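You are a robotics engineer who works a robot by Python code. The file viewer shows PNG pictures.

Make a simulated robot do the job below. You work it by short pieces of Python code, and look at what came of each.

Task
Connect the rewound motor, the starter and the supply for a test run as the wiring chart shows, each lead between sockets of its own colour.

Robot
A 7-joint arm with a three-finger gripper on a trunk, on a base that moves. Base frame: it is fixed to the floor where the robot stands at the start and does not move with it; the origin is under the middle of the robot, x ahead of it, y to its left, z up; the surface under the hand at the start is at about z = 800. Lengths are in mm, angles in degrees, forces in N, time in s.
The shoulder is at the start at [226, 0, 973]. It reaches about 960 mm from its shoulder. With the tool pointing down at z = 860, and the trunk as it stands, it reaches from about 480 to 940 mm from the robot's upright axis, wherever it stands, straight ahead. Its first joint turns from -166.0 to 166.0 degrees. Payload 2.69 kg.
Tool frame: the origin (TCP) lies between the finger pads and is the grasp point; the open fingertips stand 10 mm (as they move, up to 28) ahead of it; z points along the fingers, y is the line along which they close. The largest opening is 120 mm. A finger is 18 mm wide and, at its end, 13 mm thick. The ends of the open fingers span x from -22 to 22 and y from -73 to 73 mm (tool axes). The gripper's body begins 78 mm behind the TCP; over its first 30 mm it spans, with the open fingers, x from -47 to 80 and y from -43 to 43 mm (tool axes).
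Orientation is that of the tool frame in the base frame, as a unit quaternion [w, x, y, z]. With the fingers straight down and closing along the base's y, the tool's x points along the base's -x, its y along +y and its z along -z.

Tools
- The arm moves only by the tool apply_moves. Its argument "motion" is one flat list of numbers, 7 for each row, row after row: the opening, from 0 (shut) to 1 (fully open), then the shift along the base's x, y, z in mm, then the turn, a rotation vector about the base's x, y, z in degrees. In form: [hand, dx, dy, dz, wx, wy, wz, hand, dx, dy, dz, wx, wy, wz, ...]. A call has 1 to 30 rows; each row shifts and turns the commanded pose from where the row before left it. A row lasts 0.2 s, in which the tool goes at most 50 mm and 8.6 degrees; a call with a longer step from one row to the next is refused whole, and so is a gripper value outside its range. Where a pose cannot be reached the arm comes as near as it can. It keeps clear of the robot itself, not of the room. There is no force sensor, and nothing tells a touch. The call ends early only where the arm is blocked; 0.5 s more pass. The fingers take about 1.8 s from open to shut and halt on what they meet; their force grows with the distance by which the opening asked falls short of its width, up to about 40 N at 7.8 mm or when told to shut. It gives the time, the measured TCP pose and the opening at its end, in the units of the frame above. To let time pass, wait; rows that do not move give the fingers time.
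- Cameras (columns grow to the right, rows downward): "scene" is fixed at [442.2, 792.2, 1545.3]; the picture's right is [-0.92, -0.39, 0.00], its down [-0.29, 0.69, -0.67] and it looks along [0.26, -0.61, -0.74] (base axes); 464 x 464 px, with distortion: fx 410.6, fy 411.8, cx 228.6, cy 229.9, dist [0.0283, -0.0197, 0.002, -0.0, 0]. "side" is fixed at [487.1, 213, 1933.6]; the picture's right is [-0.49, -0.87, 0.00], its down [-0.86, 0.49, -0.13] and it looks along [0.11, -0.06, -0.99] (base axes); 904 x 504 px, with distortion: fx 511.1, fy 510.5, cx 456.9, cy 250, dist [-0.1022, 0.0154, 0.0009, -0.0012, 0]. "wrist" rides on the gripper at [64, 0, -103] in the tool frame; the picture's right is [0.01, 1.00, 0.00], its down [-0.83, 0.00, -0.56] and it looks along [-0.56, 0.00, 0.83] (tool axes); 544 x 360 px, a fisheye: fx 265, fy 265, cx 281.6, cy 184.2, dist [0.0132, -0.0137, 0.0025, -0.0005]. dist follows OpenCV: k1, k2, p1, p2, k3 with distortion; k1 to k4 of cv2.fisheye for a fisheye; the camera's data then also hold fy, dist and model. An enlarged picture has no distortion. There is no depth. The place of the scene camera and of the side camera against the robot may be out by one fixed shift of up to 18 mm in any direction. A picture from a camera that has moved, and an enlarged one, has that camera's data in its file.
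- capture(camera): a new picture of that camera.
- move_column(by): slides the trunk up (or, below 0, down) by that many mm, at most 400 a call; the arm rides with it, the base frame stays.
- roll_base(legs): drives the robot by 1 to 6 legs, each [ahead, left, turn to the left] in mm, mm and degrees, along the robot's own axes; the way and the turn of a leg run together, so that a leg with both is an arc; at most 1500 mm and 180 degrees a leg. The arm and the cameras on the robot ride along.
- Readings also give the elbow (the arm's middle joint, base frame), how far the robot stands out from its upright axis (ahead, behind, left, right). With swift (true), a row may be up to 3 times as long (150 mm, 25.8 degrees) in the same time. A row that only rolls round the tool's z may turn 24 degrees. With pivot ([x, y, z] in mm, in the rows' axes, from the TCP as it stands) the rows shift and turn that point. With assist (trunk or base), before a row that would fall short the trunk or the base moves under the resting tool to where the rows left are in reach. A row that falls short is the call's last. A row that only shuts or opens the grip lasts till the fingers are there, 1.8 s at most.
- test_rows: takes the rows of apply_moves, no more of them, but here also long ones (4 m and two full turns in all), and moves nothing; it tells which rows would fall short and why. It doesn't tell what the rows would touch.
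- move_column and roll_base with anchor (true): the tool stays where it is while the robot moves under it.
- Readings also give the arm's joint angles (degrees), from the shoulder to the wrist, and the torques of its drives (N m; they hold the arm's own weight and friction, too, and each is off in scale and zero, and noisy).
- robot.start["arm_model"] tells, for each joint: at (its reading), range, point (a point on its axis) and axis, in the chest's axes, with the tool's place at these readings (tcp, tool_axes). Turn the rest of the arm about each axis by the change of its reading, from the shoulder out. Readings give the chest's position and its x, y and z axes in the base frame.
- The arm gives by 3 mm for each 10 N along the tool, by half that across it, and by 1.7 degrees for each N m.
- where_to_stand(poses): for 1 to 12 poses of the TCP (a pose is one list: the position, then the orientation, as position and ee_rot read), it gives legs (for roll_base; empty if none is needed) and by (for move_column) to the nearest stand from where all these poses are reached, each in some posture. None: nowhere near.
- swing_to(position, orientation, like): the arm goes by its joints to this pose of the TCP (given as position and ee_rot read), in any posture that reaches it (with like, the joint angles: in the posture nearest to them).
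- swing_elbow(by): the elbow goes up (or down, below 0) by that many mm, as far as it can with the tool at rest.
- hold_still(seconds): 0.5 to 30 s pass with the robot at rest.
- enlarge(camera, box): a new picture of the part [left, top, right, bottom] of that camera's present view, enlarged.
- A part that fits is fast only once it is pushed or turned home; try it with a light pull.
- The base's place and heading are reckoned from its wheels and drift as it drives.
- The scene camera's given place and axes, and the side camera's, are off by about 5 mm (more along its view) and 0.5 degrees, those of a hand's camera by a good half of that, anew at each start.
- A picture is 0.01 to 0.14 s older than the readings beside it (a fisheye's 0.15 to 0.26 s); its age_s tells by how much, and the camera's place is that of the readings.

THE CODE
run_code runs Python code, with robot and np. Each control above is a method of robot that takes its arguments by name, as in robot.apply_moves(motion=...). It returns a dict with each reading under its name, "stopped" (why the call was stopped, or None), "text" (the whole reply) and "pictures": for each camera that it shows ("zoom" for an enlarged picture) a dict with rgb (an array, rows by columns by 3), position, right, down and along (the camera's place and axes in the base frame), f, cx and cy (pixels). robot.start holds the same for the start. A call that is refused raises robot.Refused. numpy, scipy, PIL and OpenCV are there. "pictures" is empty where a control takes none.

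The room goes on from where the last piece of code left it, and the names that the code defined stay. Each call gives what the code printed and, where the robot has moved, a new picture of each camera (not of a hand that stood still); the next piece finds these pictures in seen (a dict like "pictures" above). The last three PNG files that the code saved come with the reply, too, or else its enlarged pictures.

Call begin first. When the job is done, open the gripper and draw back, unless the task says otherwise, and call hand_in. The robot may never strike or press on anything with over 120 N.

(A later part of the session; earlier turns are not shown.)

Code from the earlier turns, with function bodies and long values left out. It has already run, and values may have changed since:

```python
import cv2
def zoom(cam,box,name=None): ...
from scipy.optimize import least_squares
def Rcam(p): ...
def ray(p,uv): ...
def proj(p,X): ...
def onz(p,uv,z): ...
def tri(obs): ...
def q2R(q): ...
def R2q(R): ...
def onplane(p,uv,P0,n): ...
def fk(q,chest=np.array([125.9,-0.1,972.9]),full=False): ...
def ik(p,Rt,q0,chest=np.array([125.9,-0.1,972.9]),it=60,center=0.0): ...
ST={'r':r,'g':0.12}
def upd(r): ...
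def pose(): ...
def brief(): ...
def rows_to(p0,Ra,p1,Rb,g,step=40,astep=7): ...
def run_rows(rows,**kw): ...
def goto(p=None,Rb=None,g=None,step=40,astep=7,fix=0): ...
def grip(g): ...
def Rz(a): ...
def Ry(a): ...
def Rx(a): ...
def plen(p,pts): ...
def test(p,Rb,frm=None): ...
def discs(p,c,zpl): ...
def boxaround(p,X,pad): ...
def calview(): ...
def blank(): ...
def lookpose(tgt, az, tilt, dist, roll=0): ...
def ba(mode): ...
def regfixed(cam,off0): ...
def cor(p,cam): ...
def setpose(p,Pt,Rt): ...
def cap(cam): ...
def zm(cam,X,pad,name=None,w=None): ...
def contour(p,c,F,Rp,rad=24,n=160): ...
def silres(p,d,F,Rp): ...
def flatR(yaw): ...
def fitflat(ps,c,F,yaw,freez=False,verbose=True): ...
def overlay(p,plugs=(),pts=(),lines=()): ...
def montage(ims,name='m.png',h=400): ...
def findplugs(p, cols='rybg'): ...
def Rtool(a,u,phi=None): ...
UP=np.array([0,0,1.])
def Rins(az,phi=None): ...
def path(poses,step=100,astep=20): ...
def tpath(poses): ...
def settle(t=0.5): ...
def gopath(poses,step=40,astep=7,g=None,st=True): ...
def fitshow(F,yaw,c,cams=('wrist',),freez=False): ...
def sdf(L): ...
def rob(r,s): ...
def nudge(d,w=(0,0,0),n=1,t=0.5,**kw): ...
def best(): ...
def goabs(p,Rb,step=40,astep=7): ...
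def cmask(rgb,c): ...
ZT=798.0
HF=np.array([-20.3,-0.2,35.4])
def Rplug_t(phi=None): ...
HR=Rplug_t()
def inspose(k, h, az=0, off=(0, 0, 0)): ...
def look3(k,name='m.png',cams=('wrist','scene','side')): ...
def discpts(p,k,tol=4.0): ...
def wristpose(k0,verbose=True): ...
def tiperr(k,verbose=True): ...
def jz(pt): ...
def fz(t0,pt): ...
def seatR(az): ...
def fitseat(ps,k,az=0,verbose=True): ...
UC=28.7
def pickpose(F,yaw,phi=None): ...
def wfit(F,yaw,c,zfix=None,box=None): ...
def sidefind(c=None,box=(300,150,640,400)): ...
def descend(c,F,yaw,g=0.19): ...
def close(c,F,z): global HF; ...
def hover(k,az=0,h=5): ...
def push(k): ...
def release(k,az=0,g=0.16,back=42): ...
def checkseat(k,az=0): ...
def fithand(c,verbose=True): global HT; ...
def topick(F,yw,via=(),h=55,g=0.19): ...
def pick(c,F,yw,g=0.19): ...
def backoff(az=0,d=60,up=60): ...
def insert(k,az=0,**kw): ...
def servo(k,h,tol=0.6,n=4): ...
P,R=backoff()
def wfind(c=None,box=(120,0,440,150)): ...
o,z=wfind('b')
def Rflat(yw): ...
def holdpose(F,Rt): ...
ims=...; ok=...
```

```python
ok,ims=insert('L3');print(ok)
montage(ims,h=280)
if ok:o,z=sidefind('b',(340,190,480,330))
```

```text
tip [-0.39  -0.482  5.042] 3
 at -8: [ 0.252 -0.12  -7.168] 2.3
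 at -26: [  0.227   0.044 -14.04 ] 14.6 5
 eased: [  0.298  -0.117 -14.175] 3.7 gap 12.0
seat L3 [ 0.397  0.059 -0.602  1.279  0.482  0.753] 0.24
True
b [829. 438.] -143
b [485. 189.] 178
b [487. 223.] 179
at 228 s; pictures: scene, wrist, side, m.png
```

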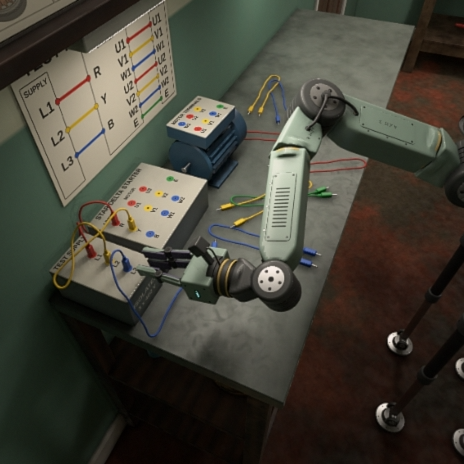

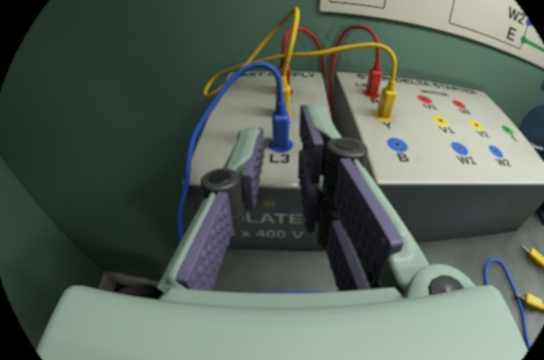

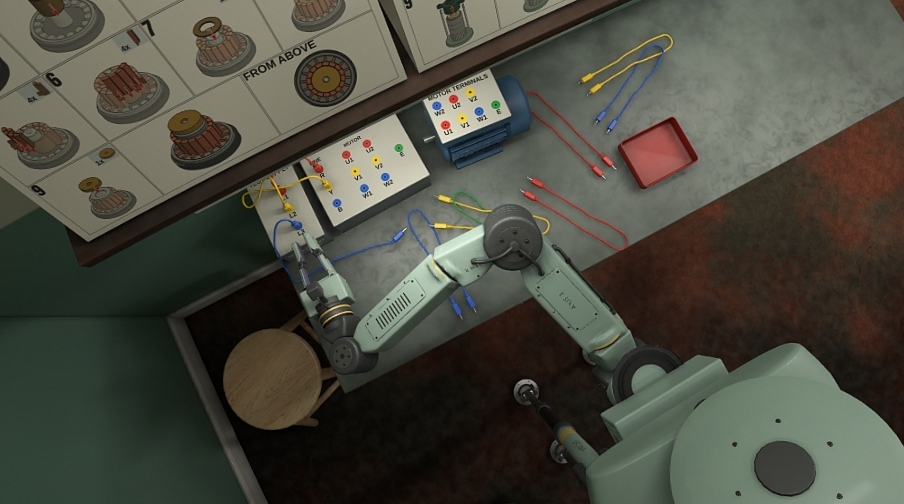

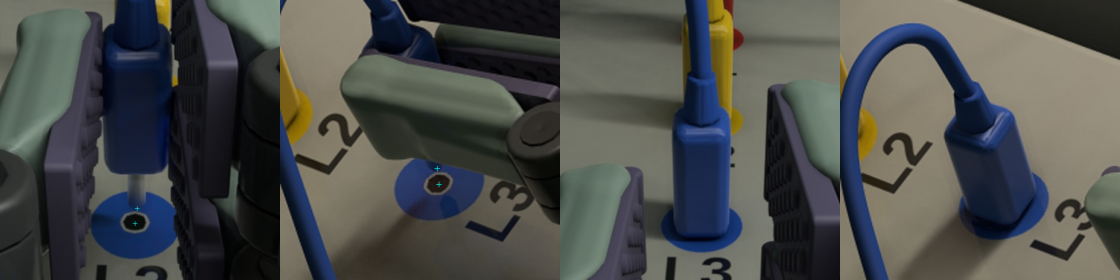

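```python
sd=cap('side');A=onz(sd,[(403,233),(394,241)],804);print(A)
yw=np.degrees(np.arctan2(*(A[0]-A[1])[1::-1]));print(yw)
P,R=backoff();topick(A[0],yw,[(P,R),([640,330,980],Rflat(-170))],h=70);brief()
o,z=wfind('b',(180,20,380,170));montage([z['rgb']],h=300)
```

```text
[[705.941 245.281 804.   ]
 [699.844 271.429 804.   ]]
-76.87287648340825
pos [697.5, 273.0, 903.0] q [0.095, 0.619, 0.776, -0.074] gap 23.4 J [7.8, 107.8, -86.2, 82.8, -79.1, 108.1, -27.7] elbow [570.6, -11.2, 1086.9] chest [126.1, 0.4, 973.1] base [-0.0, -1.6, 0.2] stopped None
at 236 s; pictures: scene, wrist, side, m.png
```

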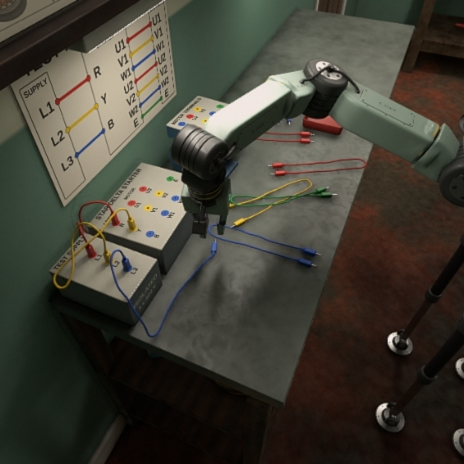

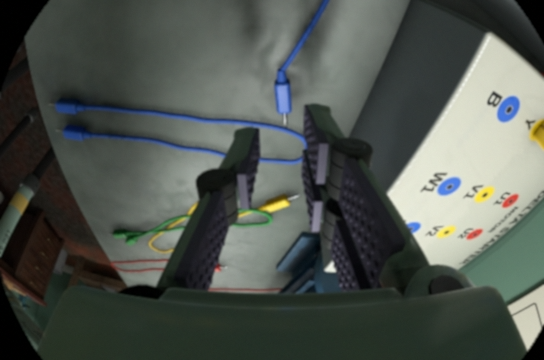

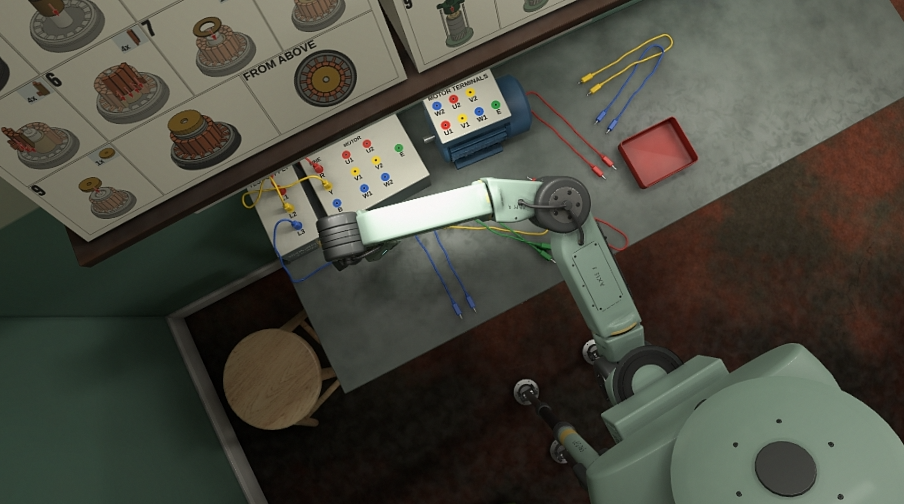

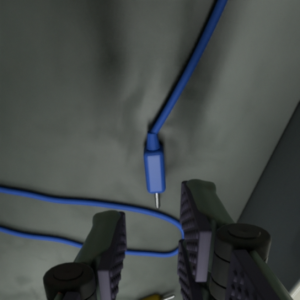

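```python
ok,ims=pick('b',[706,243,804],-76)
if ok:
    gopath([holdpose([690,270,900],Rflat(-76)),holdpose([650,310,915],Rflat(-180)),inspose('B',75,0,(-80,-10,0)),inspose('B',30,0,(0,0,0))],step=25,astep=7)
brief();montage(ims,h=260)
```

```text
fit [707.898 245.151 -72.771 804.   ] med 0.12 mean -0.08 inl 0.98 213
fit [711.356 235.196 -74.081 804.   ] med 1.86 mean 0.65 inl 0.38 164
fit [711.655 231.389 -74.383 804.   ] med 2.5 mean 1.35 inl 0.26 178
fit [711.769 230.69  -74.242 804.   ] med 2.68 mean 1.7 inl 0.27 158
in tool [-22.384  -0.076  35.301] a 30.26 TCP [703.588 259.957 832.542]
gap 12.1
hand [-9.799 -0.07   0.311] [-12.875  -0.17   32.931] a 20.46 0.3
pos [784.2, 331.5, 952.2] q [-0.001, 0.789, 0.001, 0.614] gap 12.1 J [9.5, 110.3, -98.9, 110.5, -148.0, 93.0, 106.3] elbow [567.0, -19.7, 1092.2] chest [125.5, -0.2, 972.0] base [-0.0, -1.6, 0.2] stopped None
at 252 s; pictures: scene, wrist, side, m.png
```

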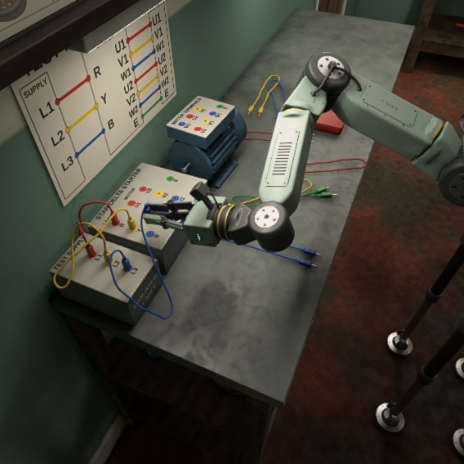

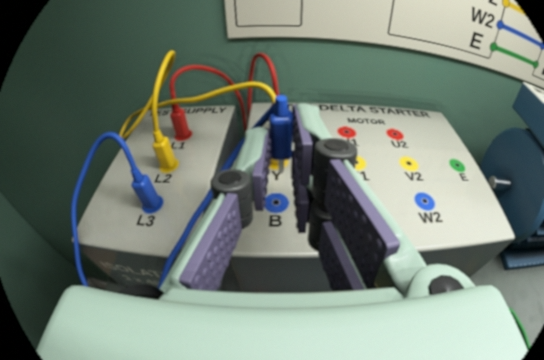

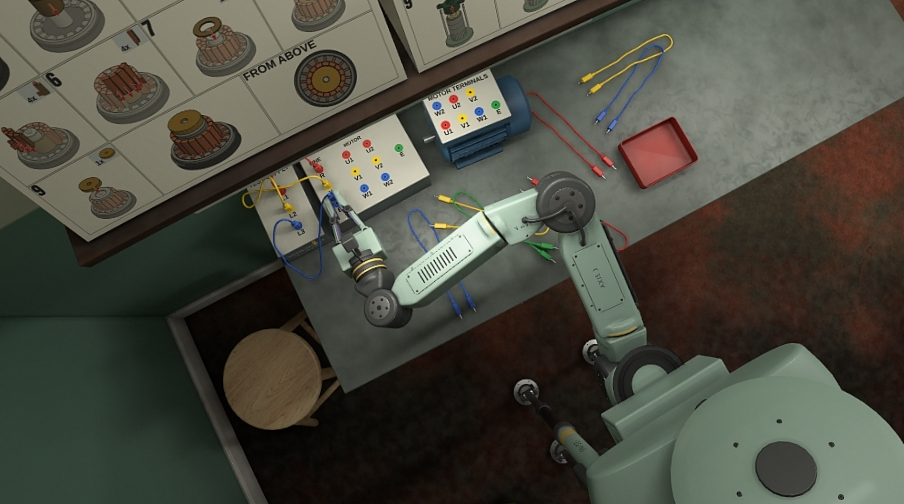

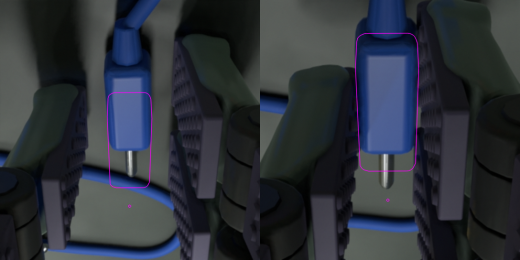

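```python
for im in ims:
    h=cv2.cvtColor(im,cv2.COLOR_RGB2HSV)
    print([h[y,x].tolist() for y,x in[(200,265),(250,265),(300,265),(330,265),(200,360),(350,400),(400,170),(300,190)]])
HF=np.array([-12.875,-0.1,32.93])-4.5*HR[:,0]
Rb=Rflat(-180)
gopath([inspose('B',70,0,(-80,0,0)),holdpose([660,340,915],Rb),(np.array([660,350,860.]),Rb)],step=25)
goabs(np.array([660,350,833.2]),Rb,step=6);grip(0.19);settle();nudge([0,0,30],n=2)
z=cor(zoom('wrist',(220,50,345,190)),'wrist');montage([z['rgb'],cmask(z['rgb'],'b')[...,None].repeat(3,2).astype(np.uint8)*255],h=300)
```

```text
[[113, 108, 154], [112, 119, 159], [111, 131, 158], [101, 29, 70], [123, 51, 60], [120, 52, 49], [65, 14, 106], [60, 10, 98]]
[[113, 110, 142], [112, 120, 147], [112, 127, 148], [80, 4, 171], [126, 49, 52], [128, 44, 70], [126, 64, 20], [124, 74, 24]]
at 261 s; pictures: scene, wrist, side, m.png
```

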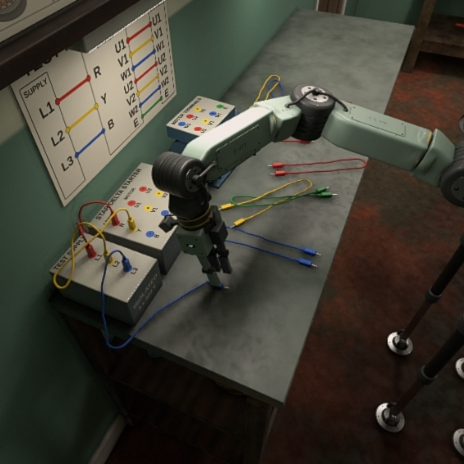

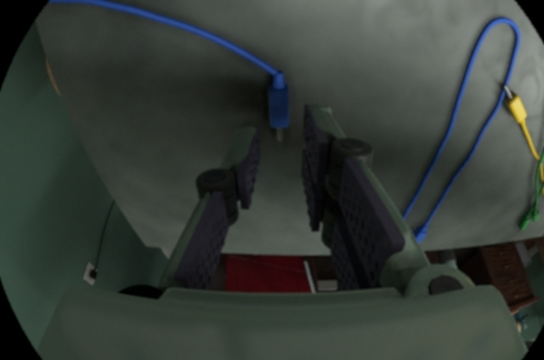

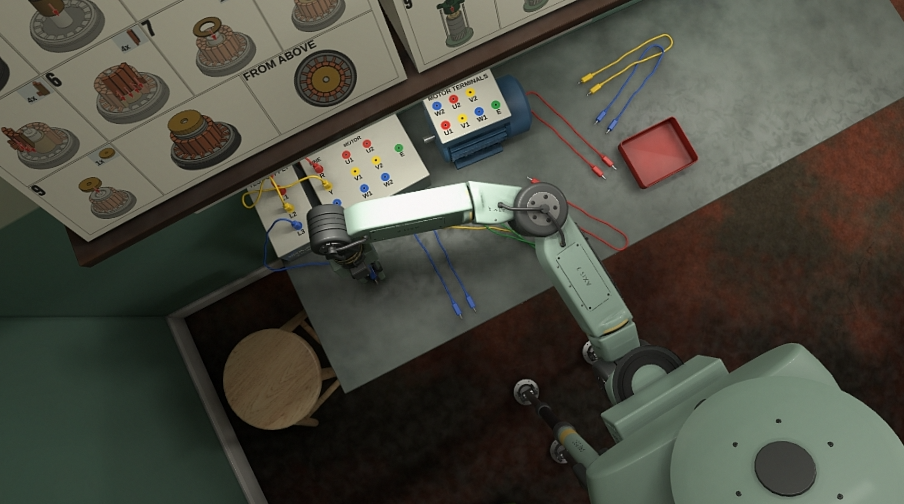

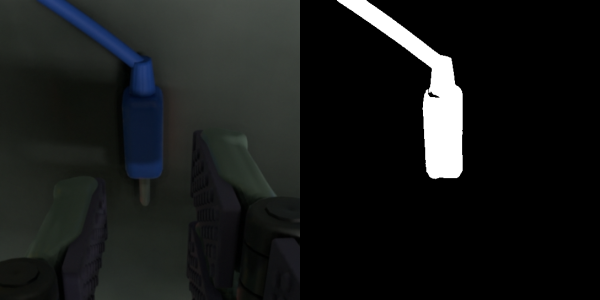

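```python
def cmask(rgb,c):
    h=cv2.cvtColor(cv2.GaussianBlur(rgb,(3,3),0),cv2.COLOR_RGB2HSV).astype(int);H,S,V=h[...,0],h[...,1],h[...,2]
    if c=='r':return ((H<10)|(H>168))&(((S>115)&(V>26))|((S>85)&(V>110)))
    if c=='y':return (H>16)&(H<33)&(((S>135)&(V>34))|((S>100)&(V>130)))
    if c=='b':return (H>103)&(H<123)&(((S>118)&(V>24))|((S>75)&(V>105)&(H<119)))
    if c=='g':return (H>53)&(H<80)&(((S>120)&(V>24))|((S>85)&(V>110)))
def quality(z,c,F,Rp):
    d=contour(z,c,F,Rp,21);r_,L=silres(z,d,F,Rp);m=L[:,0]>-30
    return np.mean(np.abs(r_[m])<0.7),np.sum((L[:,0]>-1.5)&(np.abs(r_)<0.5))
class Bad(Exception):pass
_wfit=wfit
def wfit(F,yaw,c,zfix=None,box=None):
    F,yaw,z=_wfit(F,yaw,c,zfix,box);q=quality(z,c,F,Rz(yaw))
    if q[0]<0.7 or q[1]<5:
        montage([overlay(z,[(F,Rz(yaw))]),cmask(z['rgb'],c)[...,None].repeat(3,2).astype(np.uint8)*255],h=300);raise Bad(('poor fit',q,F,yaw))
    return F,yaw,z
def fitflat_quiet():
    global fitflat
    f0=fitflat
    def fitflat(ps,c,F,yaw,freez=False,verbose=False):return f0(ps,c,F,yaw,freez,verbose)
fitflat_quiet()
o=findplugs(z,'b');print(o)
ok,ims=pick('b',o[0][1],o[0][2])
if ok:
    P,R=best();gopath([(P+[10,-20,55],R),inspose('B',75,0,(-80,-10,0)),inspose('B',30,0,(0,0,0))],step=25,astep=7)
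brief();montage(ims,h=260)
```

```text
[('b', array([647.306, 349.209, 804.   ]), np.float64(179.90921925074858))]
in tool [-22.885  -0.04   35.354] a 30.76 TCP [676.882 349.265 833.252]
not centred
pos [675.9, 348.9, 834.2] q [0.0, 0.992, 0.015, -0.123] gap 23.3 J [2.0, 98.7, -88.0, 72.3, -68.8, 99.2, 70.8] elbow [581.9, 23.6, 1027.3] chest [126.6, -0.1, 971.3] base [-0.0, -1.6, 0.2] stopped None
at 265 s; pictures: scene, wrist, side, m.png
```

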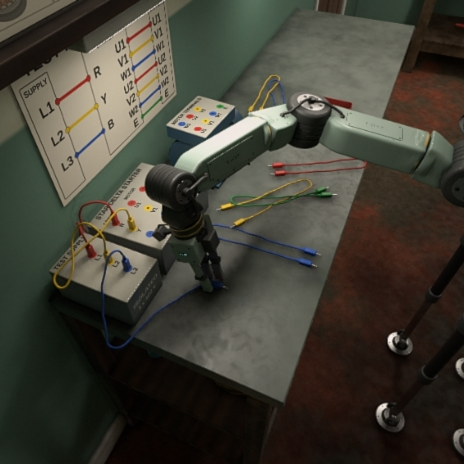

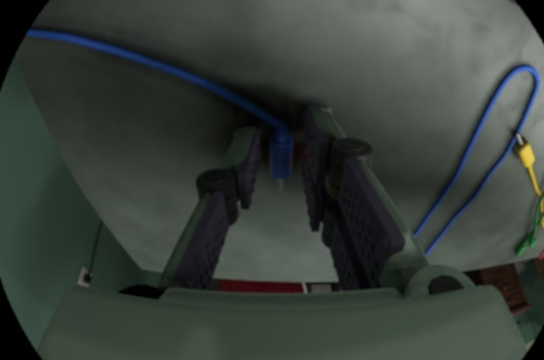

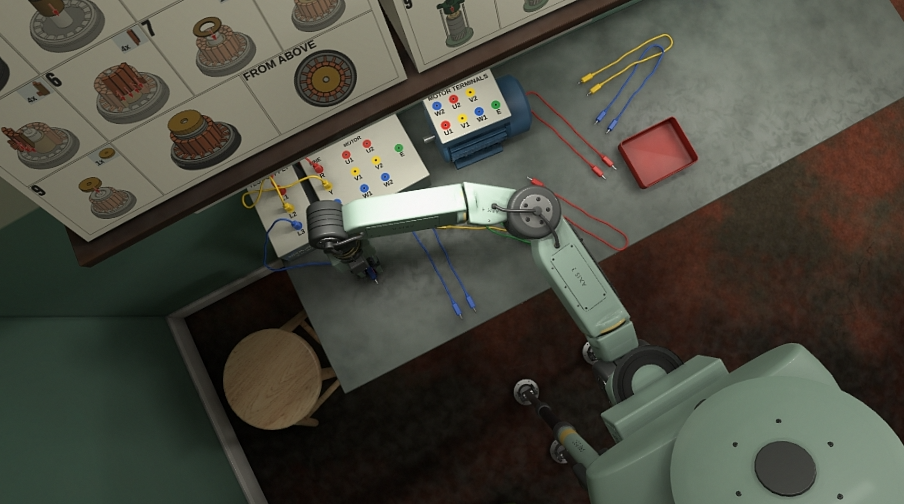

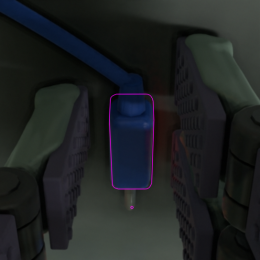

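```python
AC=28.6
def finish_pick(c,F,yw):
    for i in range(3):
        F,yw,z=wfit(F,yw,c,ZT+6+UC);t=(F-z['P'])@z['R'];B=Rplug_t();da=t@B[:,0]-AC;dy=t[1];zt=best()[0][2]
        print('  da %.1f dy %.1f z %.1f'%(da,dy,zt))
        if abs(da)<1.1 and abs(dy)<1.8 and zt<833.3:break
        d=z['R']@(B[:,0]*da+np.array([0,dy,0]));d[2]=0
        nudge([0,0,2.5],t=0);nudge(d,t=0);nudge([0,0,-2.5-max(0,zt-832.3)])
    else:return False,[overlay(z,[(F,Rz(yw))])]
    i0=overlay(z,[(F,Rz(yw))]);i1=close(c,F,z)
    return 11<ST['r']['finger_gap']<13 and 27.5<HF@B[:,0]<31.5,[i0,i1]
def pick(c,F,yw,g=0.19):
    F=np.array(F,float);ST['g']=g
    F,yw,z=wfit(F,yw,c);p,Rb=pickpose(F,yw);goabs(p+[0,0,18],Rb,step=20)
    F,yw,z=wfit(F,yw,c);p,Rb=pickpose(F,yw);goabs(p+[0,0,3],Rb,step=8)
    F,yw,z=wfit(F,yw,c);p,Rb=pickpose(F,yw);goabs(p+[0,0,-1.5],Rb,step=3)
    print('plug',F,round(yw,1));return finish_pick(c,F,yw)
ok,ims=finish_pick('b',o[0][1],180)
if ok:
    P,R=best();gopath([(P+[10,-20,55],R),inspose('B',75,0,(-80,-10,0)),inspose('B',30,0,(0,0,0))],step=25,astep=7)
brief();montage(ims,h=260)
```

```text
da 2.1 dy -0.1 z 833.3
  da -0.1 dy 0.3 z 833.0
gap 11.8
hand [1.031 0.014 0.258] [-21.669  -0.086  35.043] a 29.5 0.26
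pos [784.7, 333.8, 960.7] q [0.001, 0.787, -0.001, 0.617] gap 11.8 J [8.8, 111.2, -98.7, 109.7, -147.1, 93.1, 106.1] elbow [566.1, -15.5, 1099.1] chest [125.1, 0.3, 974.0] base [-0.0, -1.6, 0.2] stopped None
at 275 s; pictures: scene, wrist, side, m.png
```

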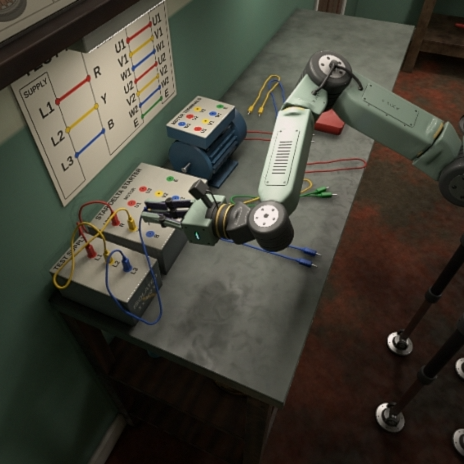

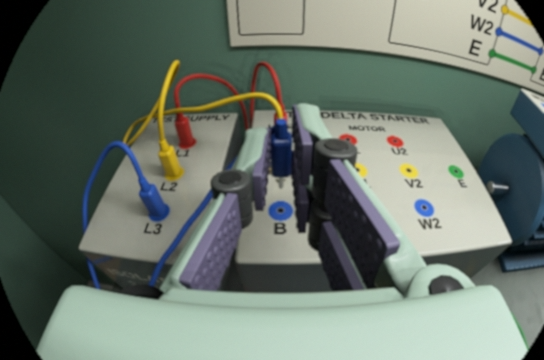

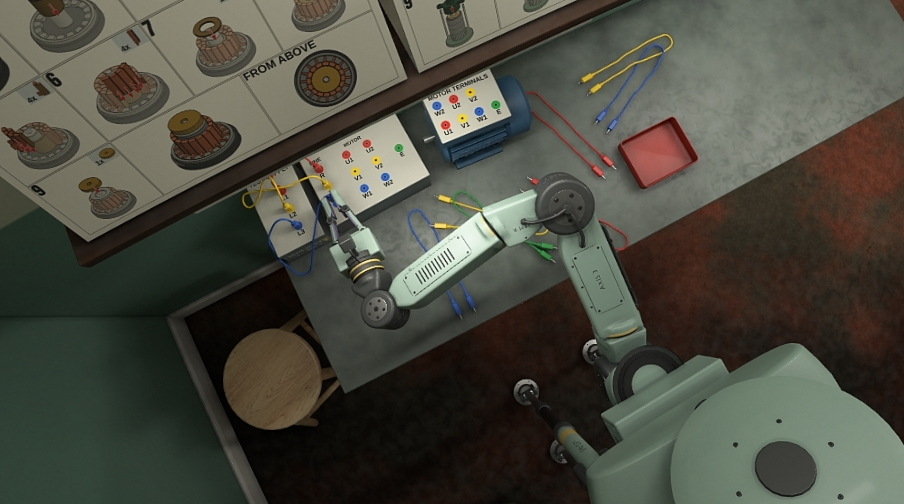

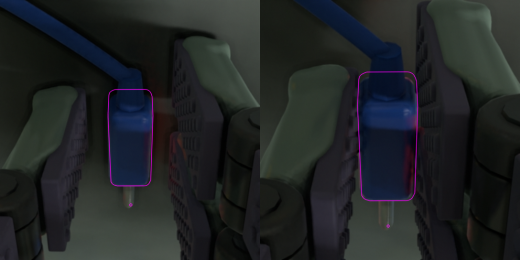

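```python
ok,ims=insert('B');print(ok)
montage(ims,h=280)
```

```text
tip [ 0.349 -0.449  5.37 ] 8
 at -8: [ 0.149 -0.232 -6.694] 2.7
 at -26: [  0.449  -0.285 -13.776] 16.9 6
 eased: [  0.118  -0.163 -13.62 ] 3.3 gap 11.8
seat B [ 0.313  0.081 -0.243  2.764  0.346  0.444] 0.17
True
at 288 s; pictures: scene, wrist, side, m.png
```

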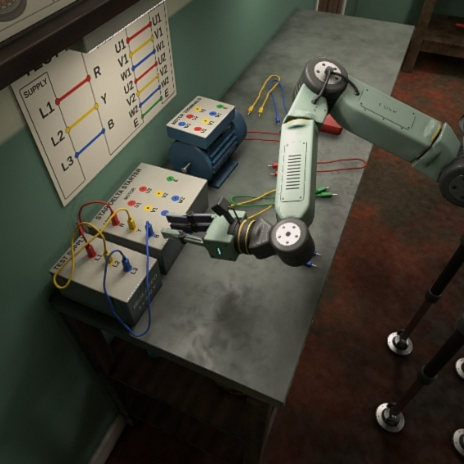

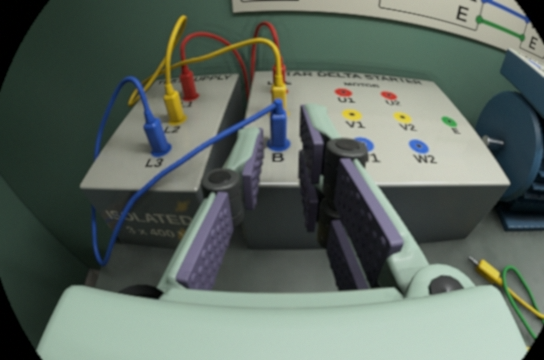

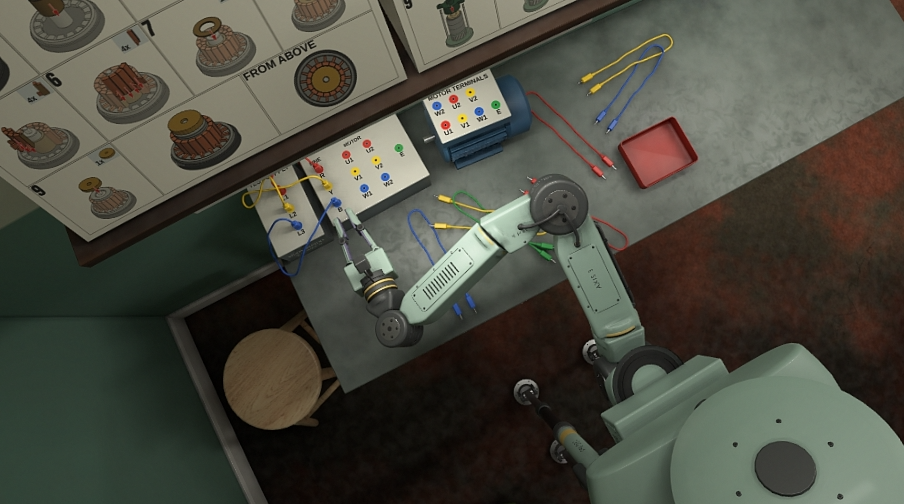

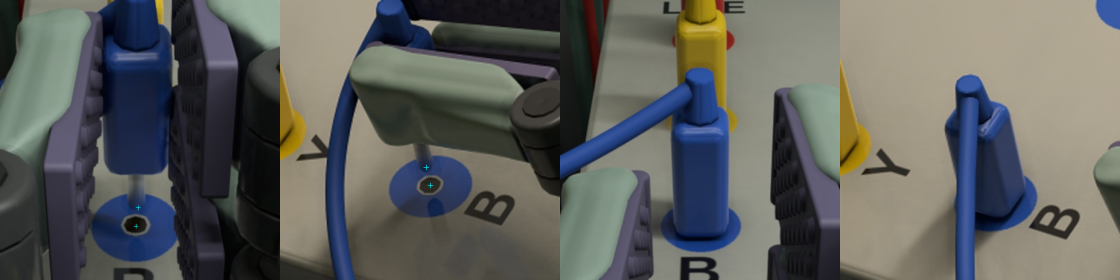

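```python
P,R=backoff();topick([514,-31,804],-132,[(P,R),([600,200,980],Rflat(-170))],h=60);brief()
z=cor(zoom('wrist',(170,20,370,170)),'wrist')
G1,y1=fitflat([z],'g',np.array([514,-31,804.]),-132);G2,y2=fitflat([z],'g',np.array([495,-14,804.]),-154)
print(G1,y1,G2,y2,(G2-G1)@Rz(y1),(G2-28*Rz(y2)[:,0]-G1)@Rz(y1))
montage([overlay(z,[(G1,Rz(y1)),(G2,Rz(y2))])],h=500)
```

```text
pos [534.1, -8.8, 894.8] q [0.051, 0.907, 0.404, -0.109] gap 23.1 J [63.4, 107.6, -71.9, 128.3, -60.5, 105.6, 21.0] elbow [409.6, -284.3, 1092.5] chest [126.2, 0.6, 973.7] base [-0.0, -1.6, 0.2] stopped None
[515.444 -30.344 804.   ] -117.39493221716396 [493.697 -12.933 804.   ] -155.9080263236096 [ -5.452 -27.319   0.   ] [-27.361  -9.884   0.   ]
at 293 s; pictures: scene, wrist, side, m.png
```

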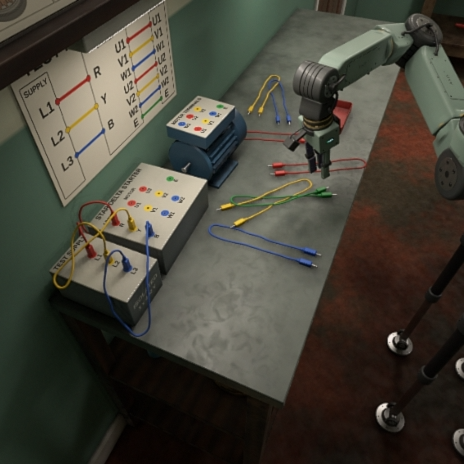

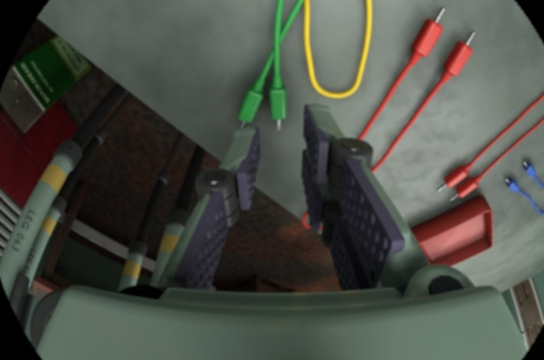

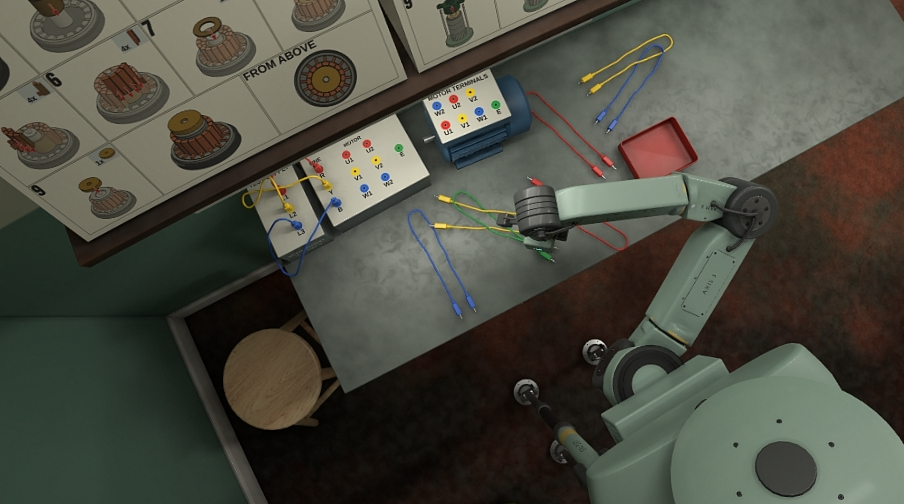

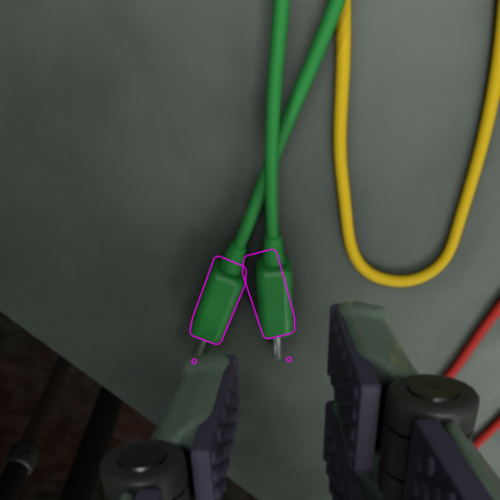

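```python
def fitflat(ps,c,F,yaw,freez=False,verbose=False,wide=6.0):
    x=np.array([F[0],F[1],yaw]);zz=ZT+6
    for it,(lim,fs) in enumerate([(wide,2.0),(3,0.7),(2,0.3)]):
        Fp=np.array([x[0],x[1],zz]);ds=[]
        for p in ps:
            d=contour(p,c,Fp,Rz(x[2]),23,200);r_,L=silres(p,d,Fp,Rz(x[2]));ds.append(d[(L[:,0]>-34)&(r_<lim)])
        s=least_squares(lambda y:np.concatenate([silres(p,d,np.array([x[0]+y[0],x[1]+y[1],zz]),Rz(x[2]+y[2]))[0] for p,d in zip(ps,ds) if len(d)]),np.zeros(3)+1e-3,loss='cauchy',f_scale=fs,diff_step=None);x=x+s.x
    return np.array([x[0],x[1],zz]),x[2]
G1,y1=fitflat([z],'g',np.array([514,-30,804.]),-132,wide=2.5);G2,y2=fitflat([z],'g',np.array([494,-13,804.]),-154,wide=2.5)
print(G1,y1,G2,y2,(G2-G1)@Rz(y1));i0=overlay(z,[(G1,Rz(y1)),(G2,Rz(y2))])
gp=33.;Rv=Rtool(Rz(y1)[:,0],UP,0)
def th(a,y,h):
    X=G1+Rz(y1)@np.array([a,y+gp/2+6.5,0]);return np.array([X[0],X[1],ZT+29.8+h])
ST['g']=gp/120
goabs(th(14,-12,30),Rv,step=15);goabs(th(14,-12,4.8),Rv,step=6);i1=zoom('wrist',(200,60,360,200))['rgb']
goabs(th(14,-19,4.8),Rv,step=3);goabs(th(-19,-29,4.8),Rv,step=4);i2=zoom('wrist',(200,60,360,200))['rgb']
nudge([0,0,40],n=3);brief()
montage([i0,i1,i2],h=340)
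```

```text
[514.062 -29.944 804.   ] -130.14353308938885 [493.735 -13.029 804.   ] -155.42035196668024 [  0.175 -26.444   0.   ]
pos [521.5, -10.9, 872.1] q [0.002, 0.907, 0.422, -0.002] gap 33.5 J [74.4, 102.7, -68.7, 137.9, -65.6, 94.6, 17.0] elbow [352.5, -324.9, 1064.9] chest [125.8, -0.3, 974.8] base [-0.0, -1.6, 0.2] stopped None
at 302 s; pictures: scene, wrist, side, m.png
```

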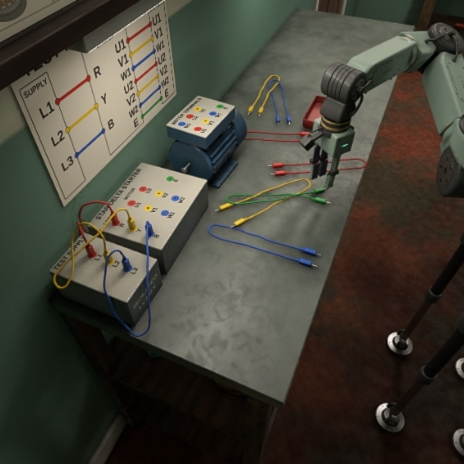

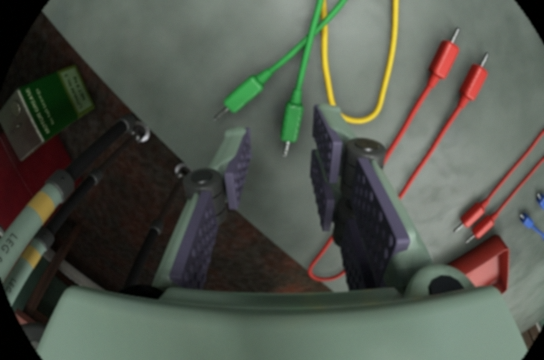

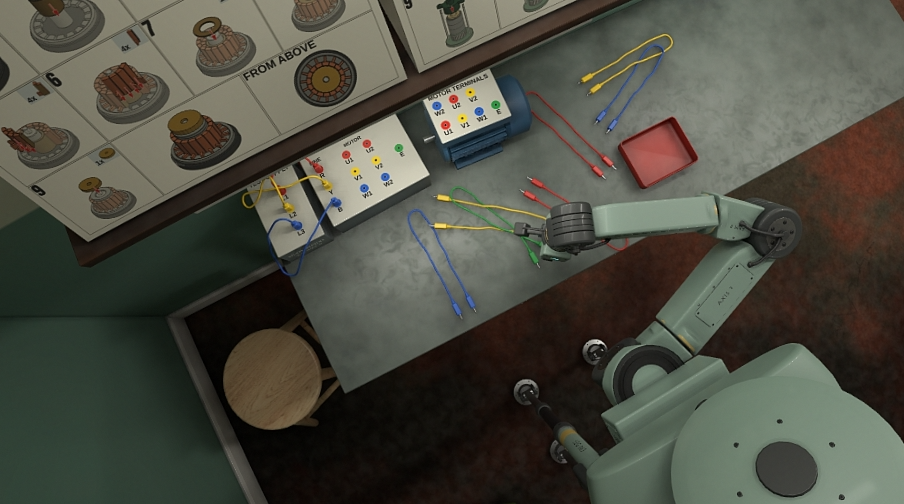

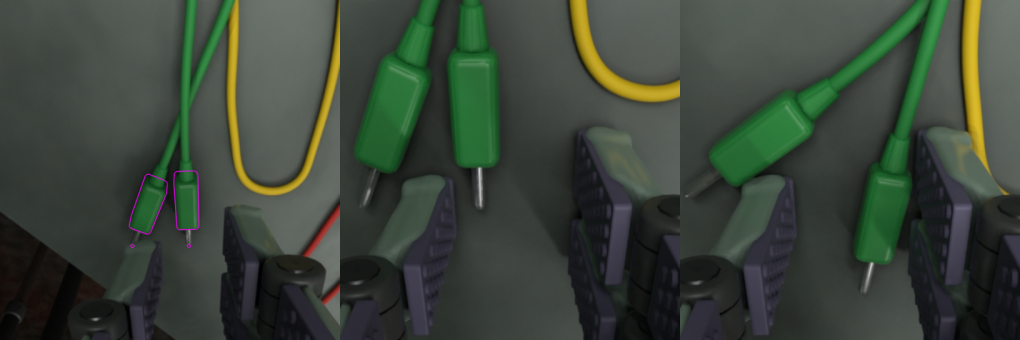

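```python
o,z=wfind('g',(190,40,380,190))
G=[x for x in o if x[2]<-100 and x[2]>-160][0];G1,y1=fitflat([z],'g',G[1],G[2]);print(G1,y1)
def clearance(z,F,yw,c0,zz=802):
    out={}
    for c in 'rybg':
        ys,xs=np.nonzero(cmask(z['rgb'],c))
        if len(xs)<5:continue
        L=(onz(z,np.c_[xs,ys][::3],zz)-F)@Rz(yw)
        m=(L[:,0]>-48)&(L[:,0]<2)&(L[:,1]>9);m2=(L[:,0]>-34)&(L[:,0]<-9)&(L[:,1]<-9)
        out[c]=(L[m,1].min().round(1) if m.sum()>5 else None,L[m2,1].max().round(1) if m2.sum()>5 else None)
    return out
print(clearance(z,G1,y1,'g'))
def foot(F,yw,g=23):
    Ls=[]
    for a0,a1,s in[(-44,-26,1),(-18,0,1),(-31,-13,-1)]:
        Ls.append(F+np.array([[a0,s*g/2,-4],[a1,s*g/2,-4],[a1,s*(g/2+13),-4],[a0,s*(g/2+13),-4],[a0,s*g/2,-4]])@Rz(yw).T)
    return Ls
montage([overlay(z,[(G1,Rz(y1))],lines=foot(G1,y1,19))],h=400)
```

```text
g [503.  19.] 180
g [516. -26.] -139
[516.241 -25.862 804.   ] -138.89541197354453
{'r': (np.float64(76.2), None), 'y': (np.float64(15.3), None), 'g': (None, np.float64(-22.1))}
at 302 s; pictures: m.png
```

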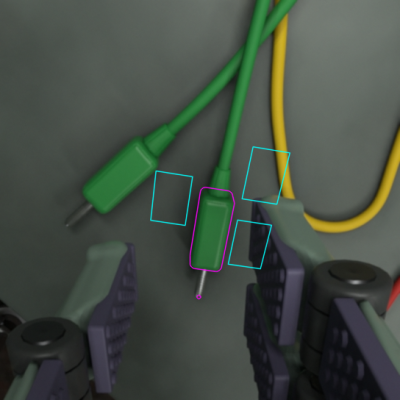

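```python
def slidein(c,F,yw,ahead=25,side=2.0,g=0.165,over=3):
    ST['g']=g;A=Rz(yw);p,Rb=pickpose(F,yw)
    goabs(p+A@[ahead,0,15],Rb,step=15);goabs(p+A@[ahead,side*0.5,0.8],Rb,step=5)
    goabs(p+A@[-over,side,0.8],Rb,step=4);goabs(p+A@[0,0,0.8],Rb,step=4)
    F,yw,z=wfit(F,yw,c);p,Rb=pickpose(F,yw);goabs(p+[0,0,-1.5],Rb,step=3);return F,yw
G1,y1=slidein('g',G1,y1)
i0=zoom('wrist',(220,70,360,190))['rgb']
ok,ims=finish_pick('g',G1,y1);print(ok);brief()
montage([i0]+ims,h=300)
```

```text
da 0.8 dy 0.1 z 832.2
gap 12.0
hand [ 0.601 -0.091  0.305] [-22.174  -0.191  35.019] a 29.99 0.14
True
pos [535.5, -7.3, 857.4] q [0.042, 0.93, 0.347, -0.112] gap 12.0 J [63.8, 108.9, -79.1, 129.6, -62.6, 98.5, 26.2] elbow [406.3, -287.5, 1097.2] chest [125.8, -0.3, 974.8] base [-0.0, -1.6, 0.2] stopped None
at 312 s; pictures: scene, wrist, side, m.png
```

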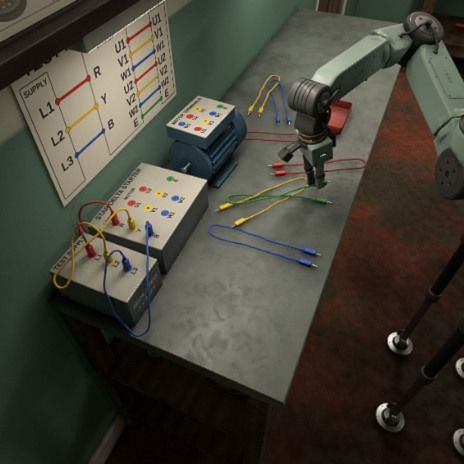

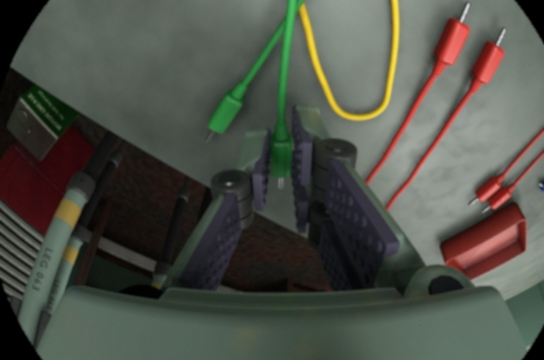

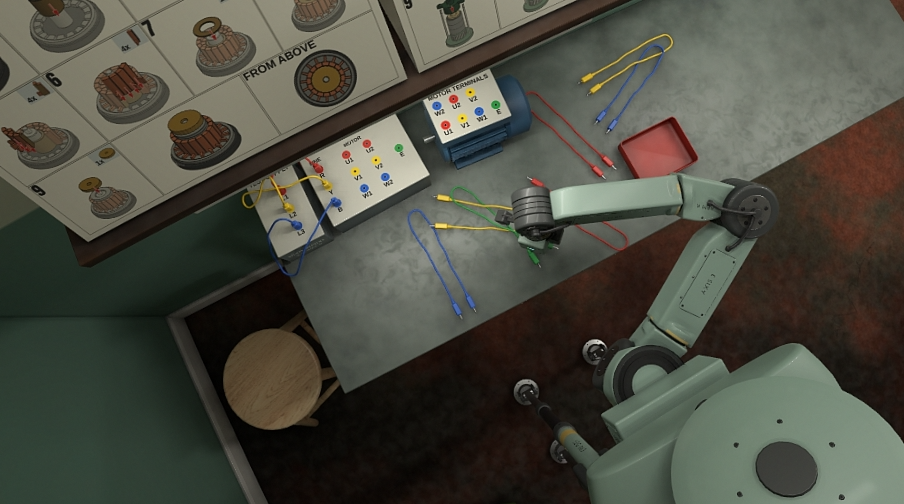

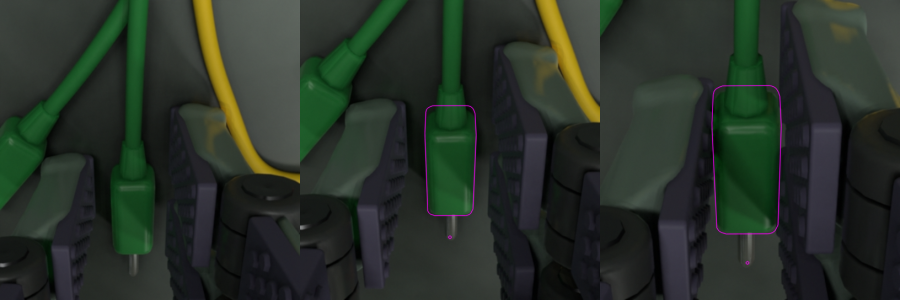

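```python
ps_=[holdpose([540,40,890],Rflat(-150)),holdpose([600,190,915],Rflat(-180)),inspose('sE',70,0,(-70,35,0)),inspose('sE',30,0,(0,0,0))]
print(tpath(ps_));gopath(ps_,step=25);brief()
```

```text
every row is in reach
pos [827.7, 163.8, 962.0] q [-0.002, 0.79, -0.003, 0.613] gap 12.0 J [38.0, 105.0, -90.9, 122.1, -154.3, 81.1, 97.1] elbow [522.8, -190.3, 1069.0] chest [126.1, 1.2, 974.3] base [-0.0, -1.6, 0.2] stopped None
at 319 s; pictures: scene, wrist, side
```

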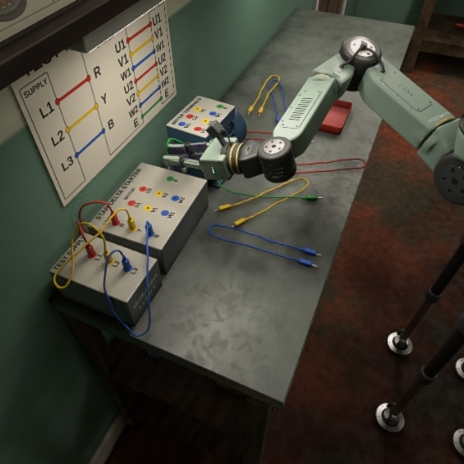

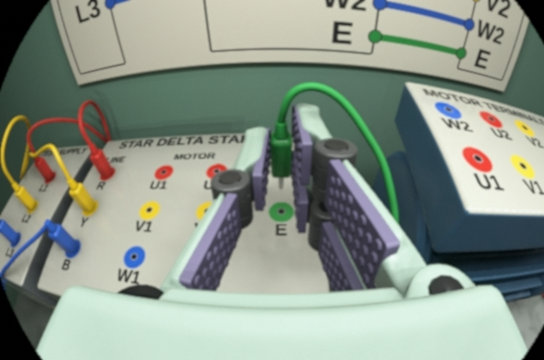

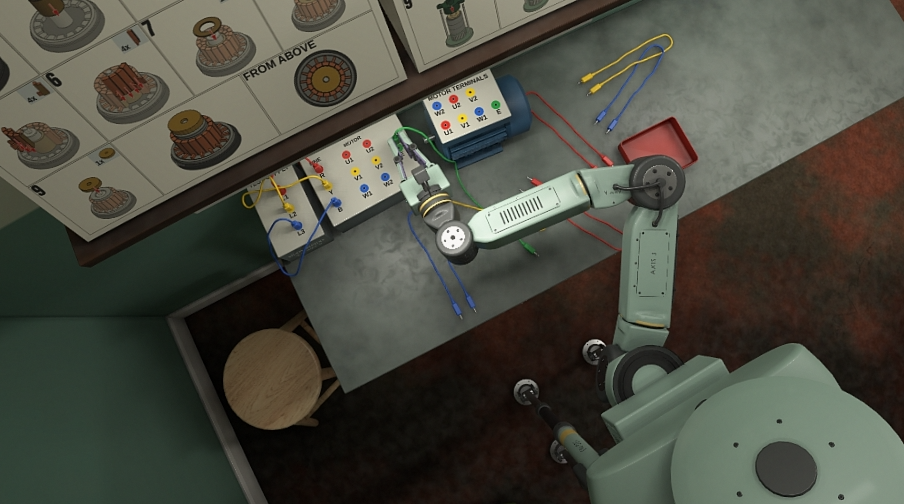

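```python
ok,ims=insert('sE');print(ok)
montage(ims,h=280)
```

```text
tip [0.061 0.112 5.524] 5
 at -8: [ 0.445 -0.3   -6.784] 2.3
 at -26: [  0.57   -0.224 -14.065] 17.9 5
 eased: [  0.411  -0.256 -14.071] 5.3 gap 12.0
seat sE [-0.155 -0.087 -0.151  2.074  0.175 -0.284] 0.31
True
at 331 s; pictures: scene, wrist, side, m.png
```

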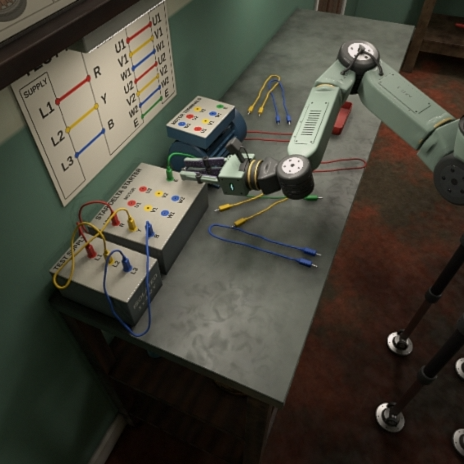

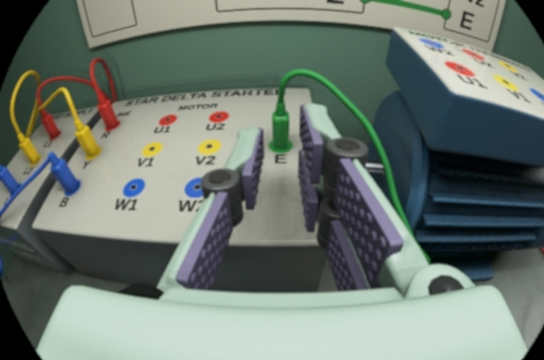

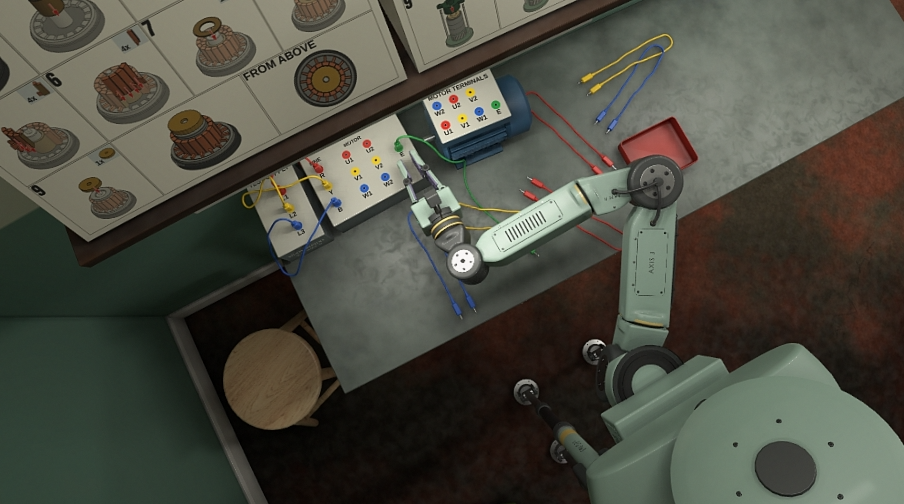

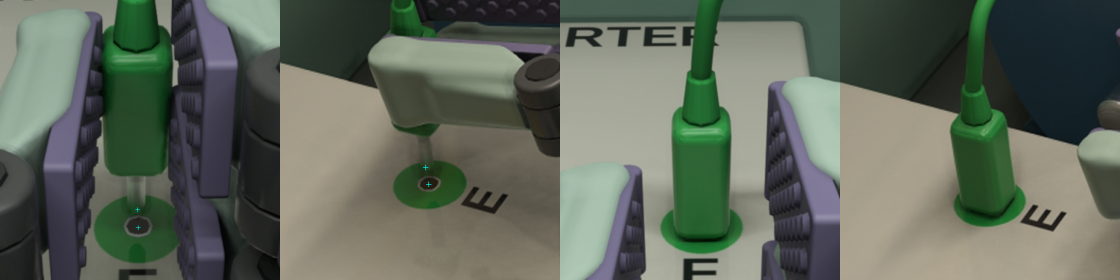

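```python
ims=[];ok=False
if topick([485,189,804],178,[backoff()]):
    ok,ims=pick('b',[485,189,804],178)
    if ok:
        P,R=best();ps_=[(P+[30,0,60],R),holdpose([640,110,960],Rflat(-180)),inspose('mW2',60,-3,(-90,-10,0)),inspose('mW2',30,-3,(0,0,0))]
        gopath(ps_,step=25,astep=6)
print(ok);brief();montage(ims,h=240)
```

```text
plug [484.919 190.214 804.   ] 177.6
Traceback (most recent call last):
  File "code57", line 4, in <module>
    ok,ims=pick('b',[485,189,804],178)
           ~~~~^^^^^^^^^^^^^^^^^^^^^^^
  File "code49", line 18, in pick
    print('plug',F,round(yw,1));return finish_pick(c,F,yw)
                                       ~~~~~~~~~~~^^^^^^^^
  File "code49", line 5, in finish_pick
    F,yw,z=wfit(F,yw,c,ZT+6+UC);t=(F-z['P'])@z['R'];B=Rplug_t();da=t@B[:,0]-AC;dy=t[1];zt=best()[0][2]
           ~~~~^^^^^^^^^^^^^^^^
  File "code48", line 16, in wfit
    montage([overlay(z,[(F,Rz(yaw))]),cmask(z['rgb'],c)[...,None].repeat(3,2).astype(np.uint8)*255],h=300);raise Bad(('poor fit',q,F,yaw))
                                                                                                           ^^^^^^^^^^^^^^^^^^^^^^^^^^^^^^^
Bad: ('poor fit', (np.float64(0.6078431372549019), np.int64(14)), array([484.424, 189.11 , 804.   ]), np.float64(177.77761092923058))
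at 339 s; pictures: scene, wrist, side, m.png
```

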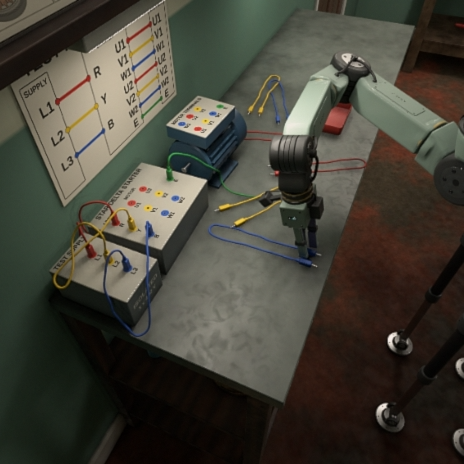

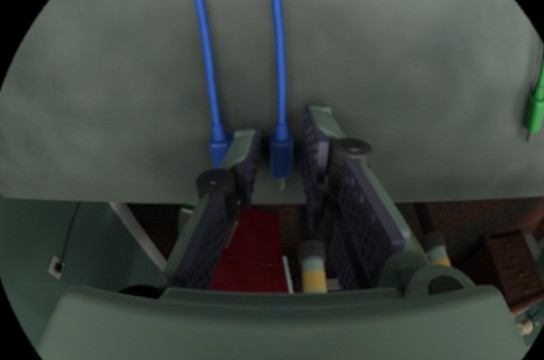

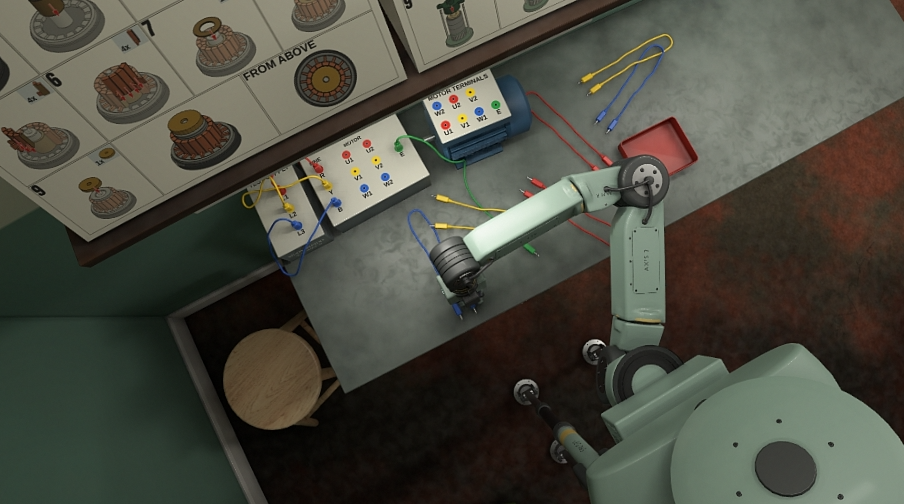

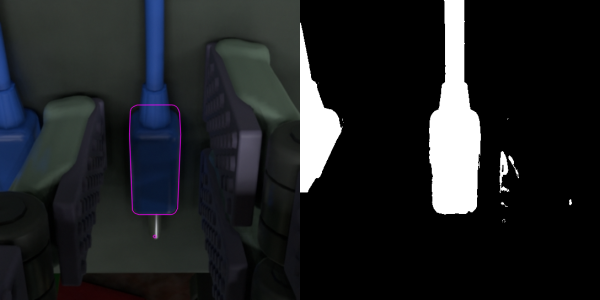

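```python
def quality(z,c,F,Rp):
    d=contour(z,c,F,Rp,21);r_,L=silres(z,d,F,Rp);m=(L[:,0]>-30)&(r_<3)
    return np.mean(np.abs(r_[m])<0.7),np.sum((L[:,0]>-1.5)&(np.abs(r_)<0.5))
ok,ims=finish_pick('b',np.array([484.4,189.1,804]),177.8)
if ok:
    P,R=best();ps_=[(P+[30,0,60],R),holdpose([640,110,960],Rflat(-180)),inspose('mW2',60,-3,(-90,-10,0)),inspose('mW2',30,-3,(0,0,0))]
    gopath(ps_,step=25,astep=6)
print(ok);brief();montage(ims,h=240)
```

```text
da 1.2 dy -0.1 z 832.7
  da 0.0 dy 0.4 z 830.9
gap 12.7
hand [ 0.757 -0.102  0.283] [-21.608  -0.202  34.744] a 29.37 0.25
True
pos [839.0, 63.2, 1044.9] q [0.014, 0.789, -0.024, 0.614] gap 11.9 J [52.6, 106.0, -77.5, 121.4, -144.5, 75.1, 84.5] elbow [462.6, -252.0, 1078.7] chest [126.5, 0.1, 972.1] base [-0.0, -1.6, 0.2] stopped None
at 351 s; pictures: scene, wrist, side, m.png
```

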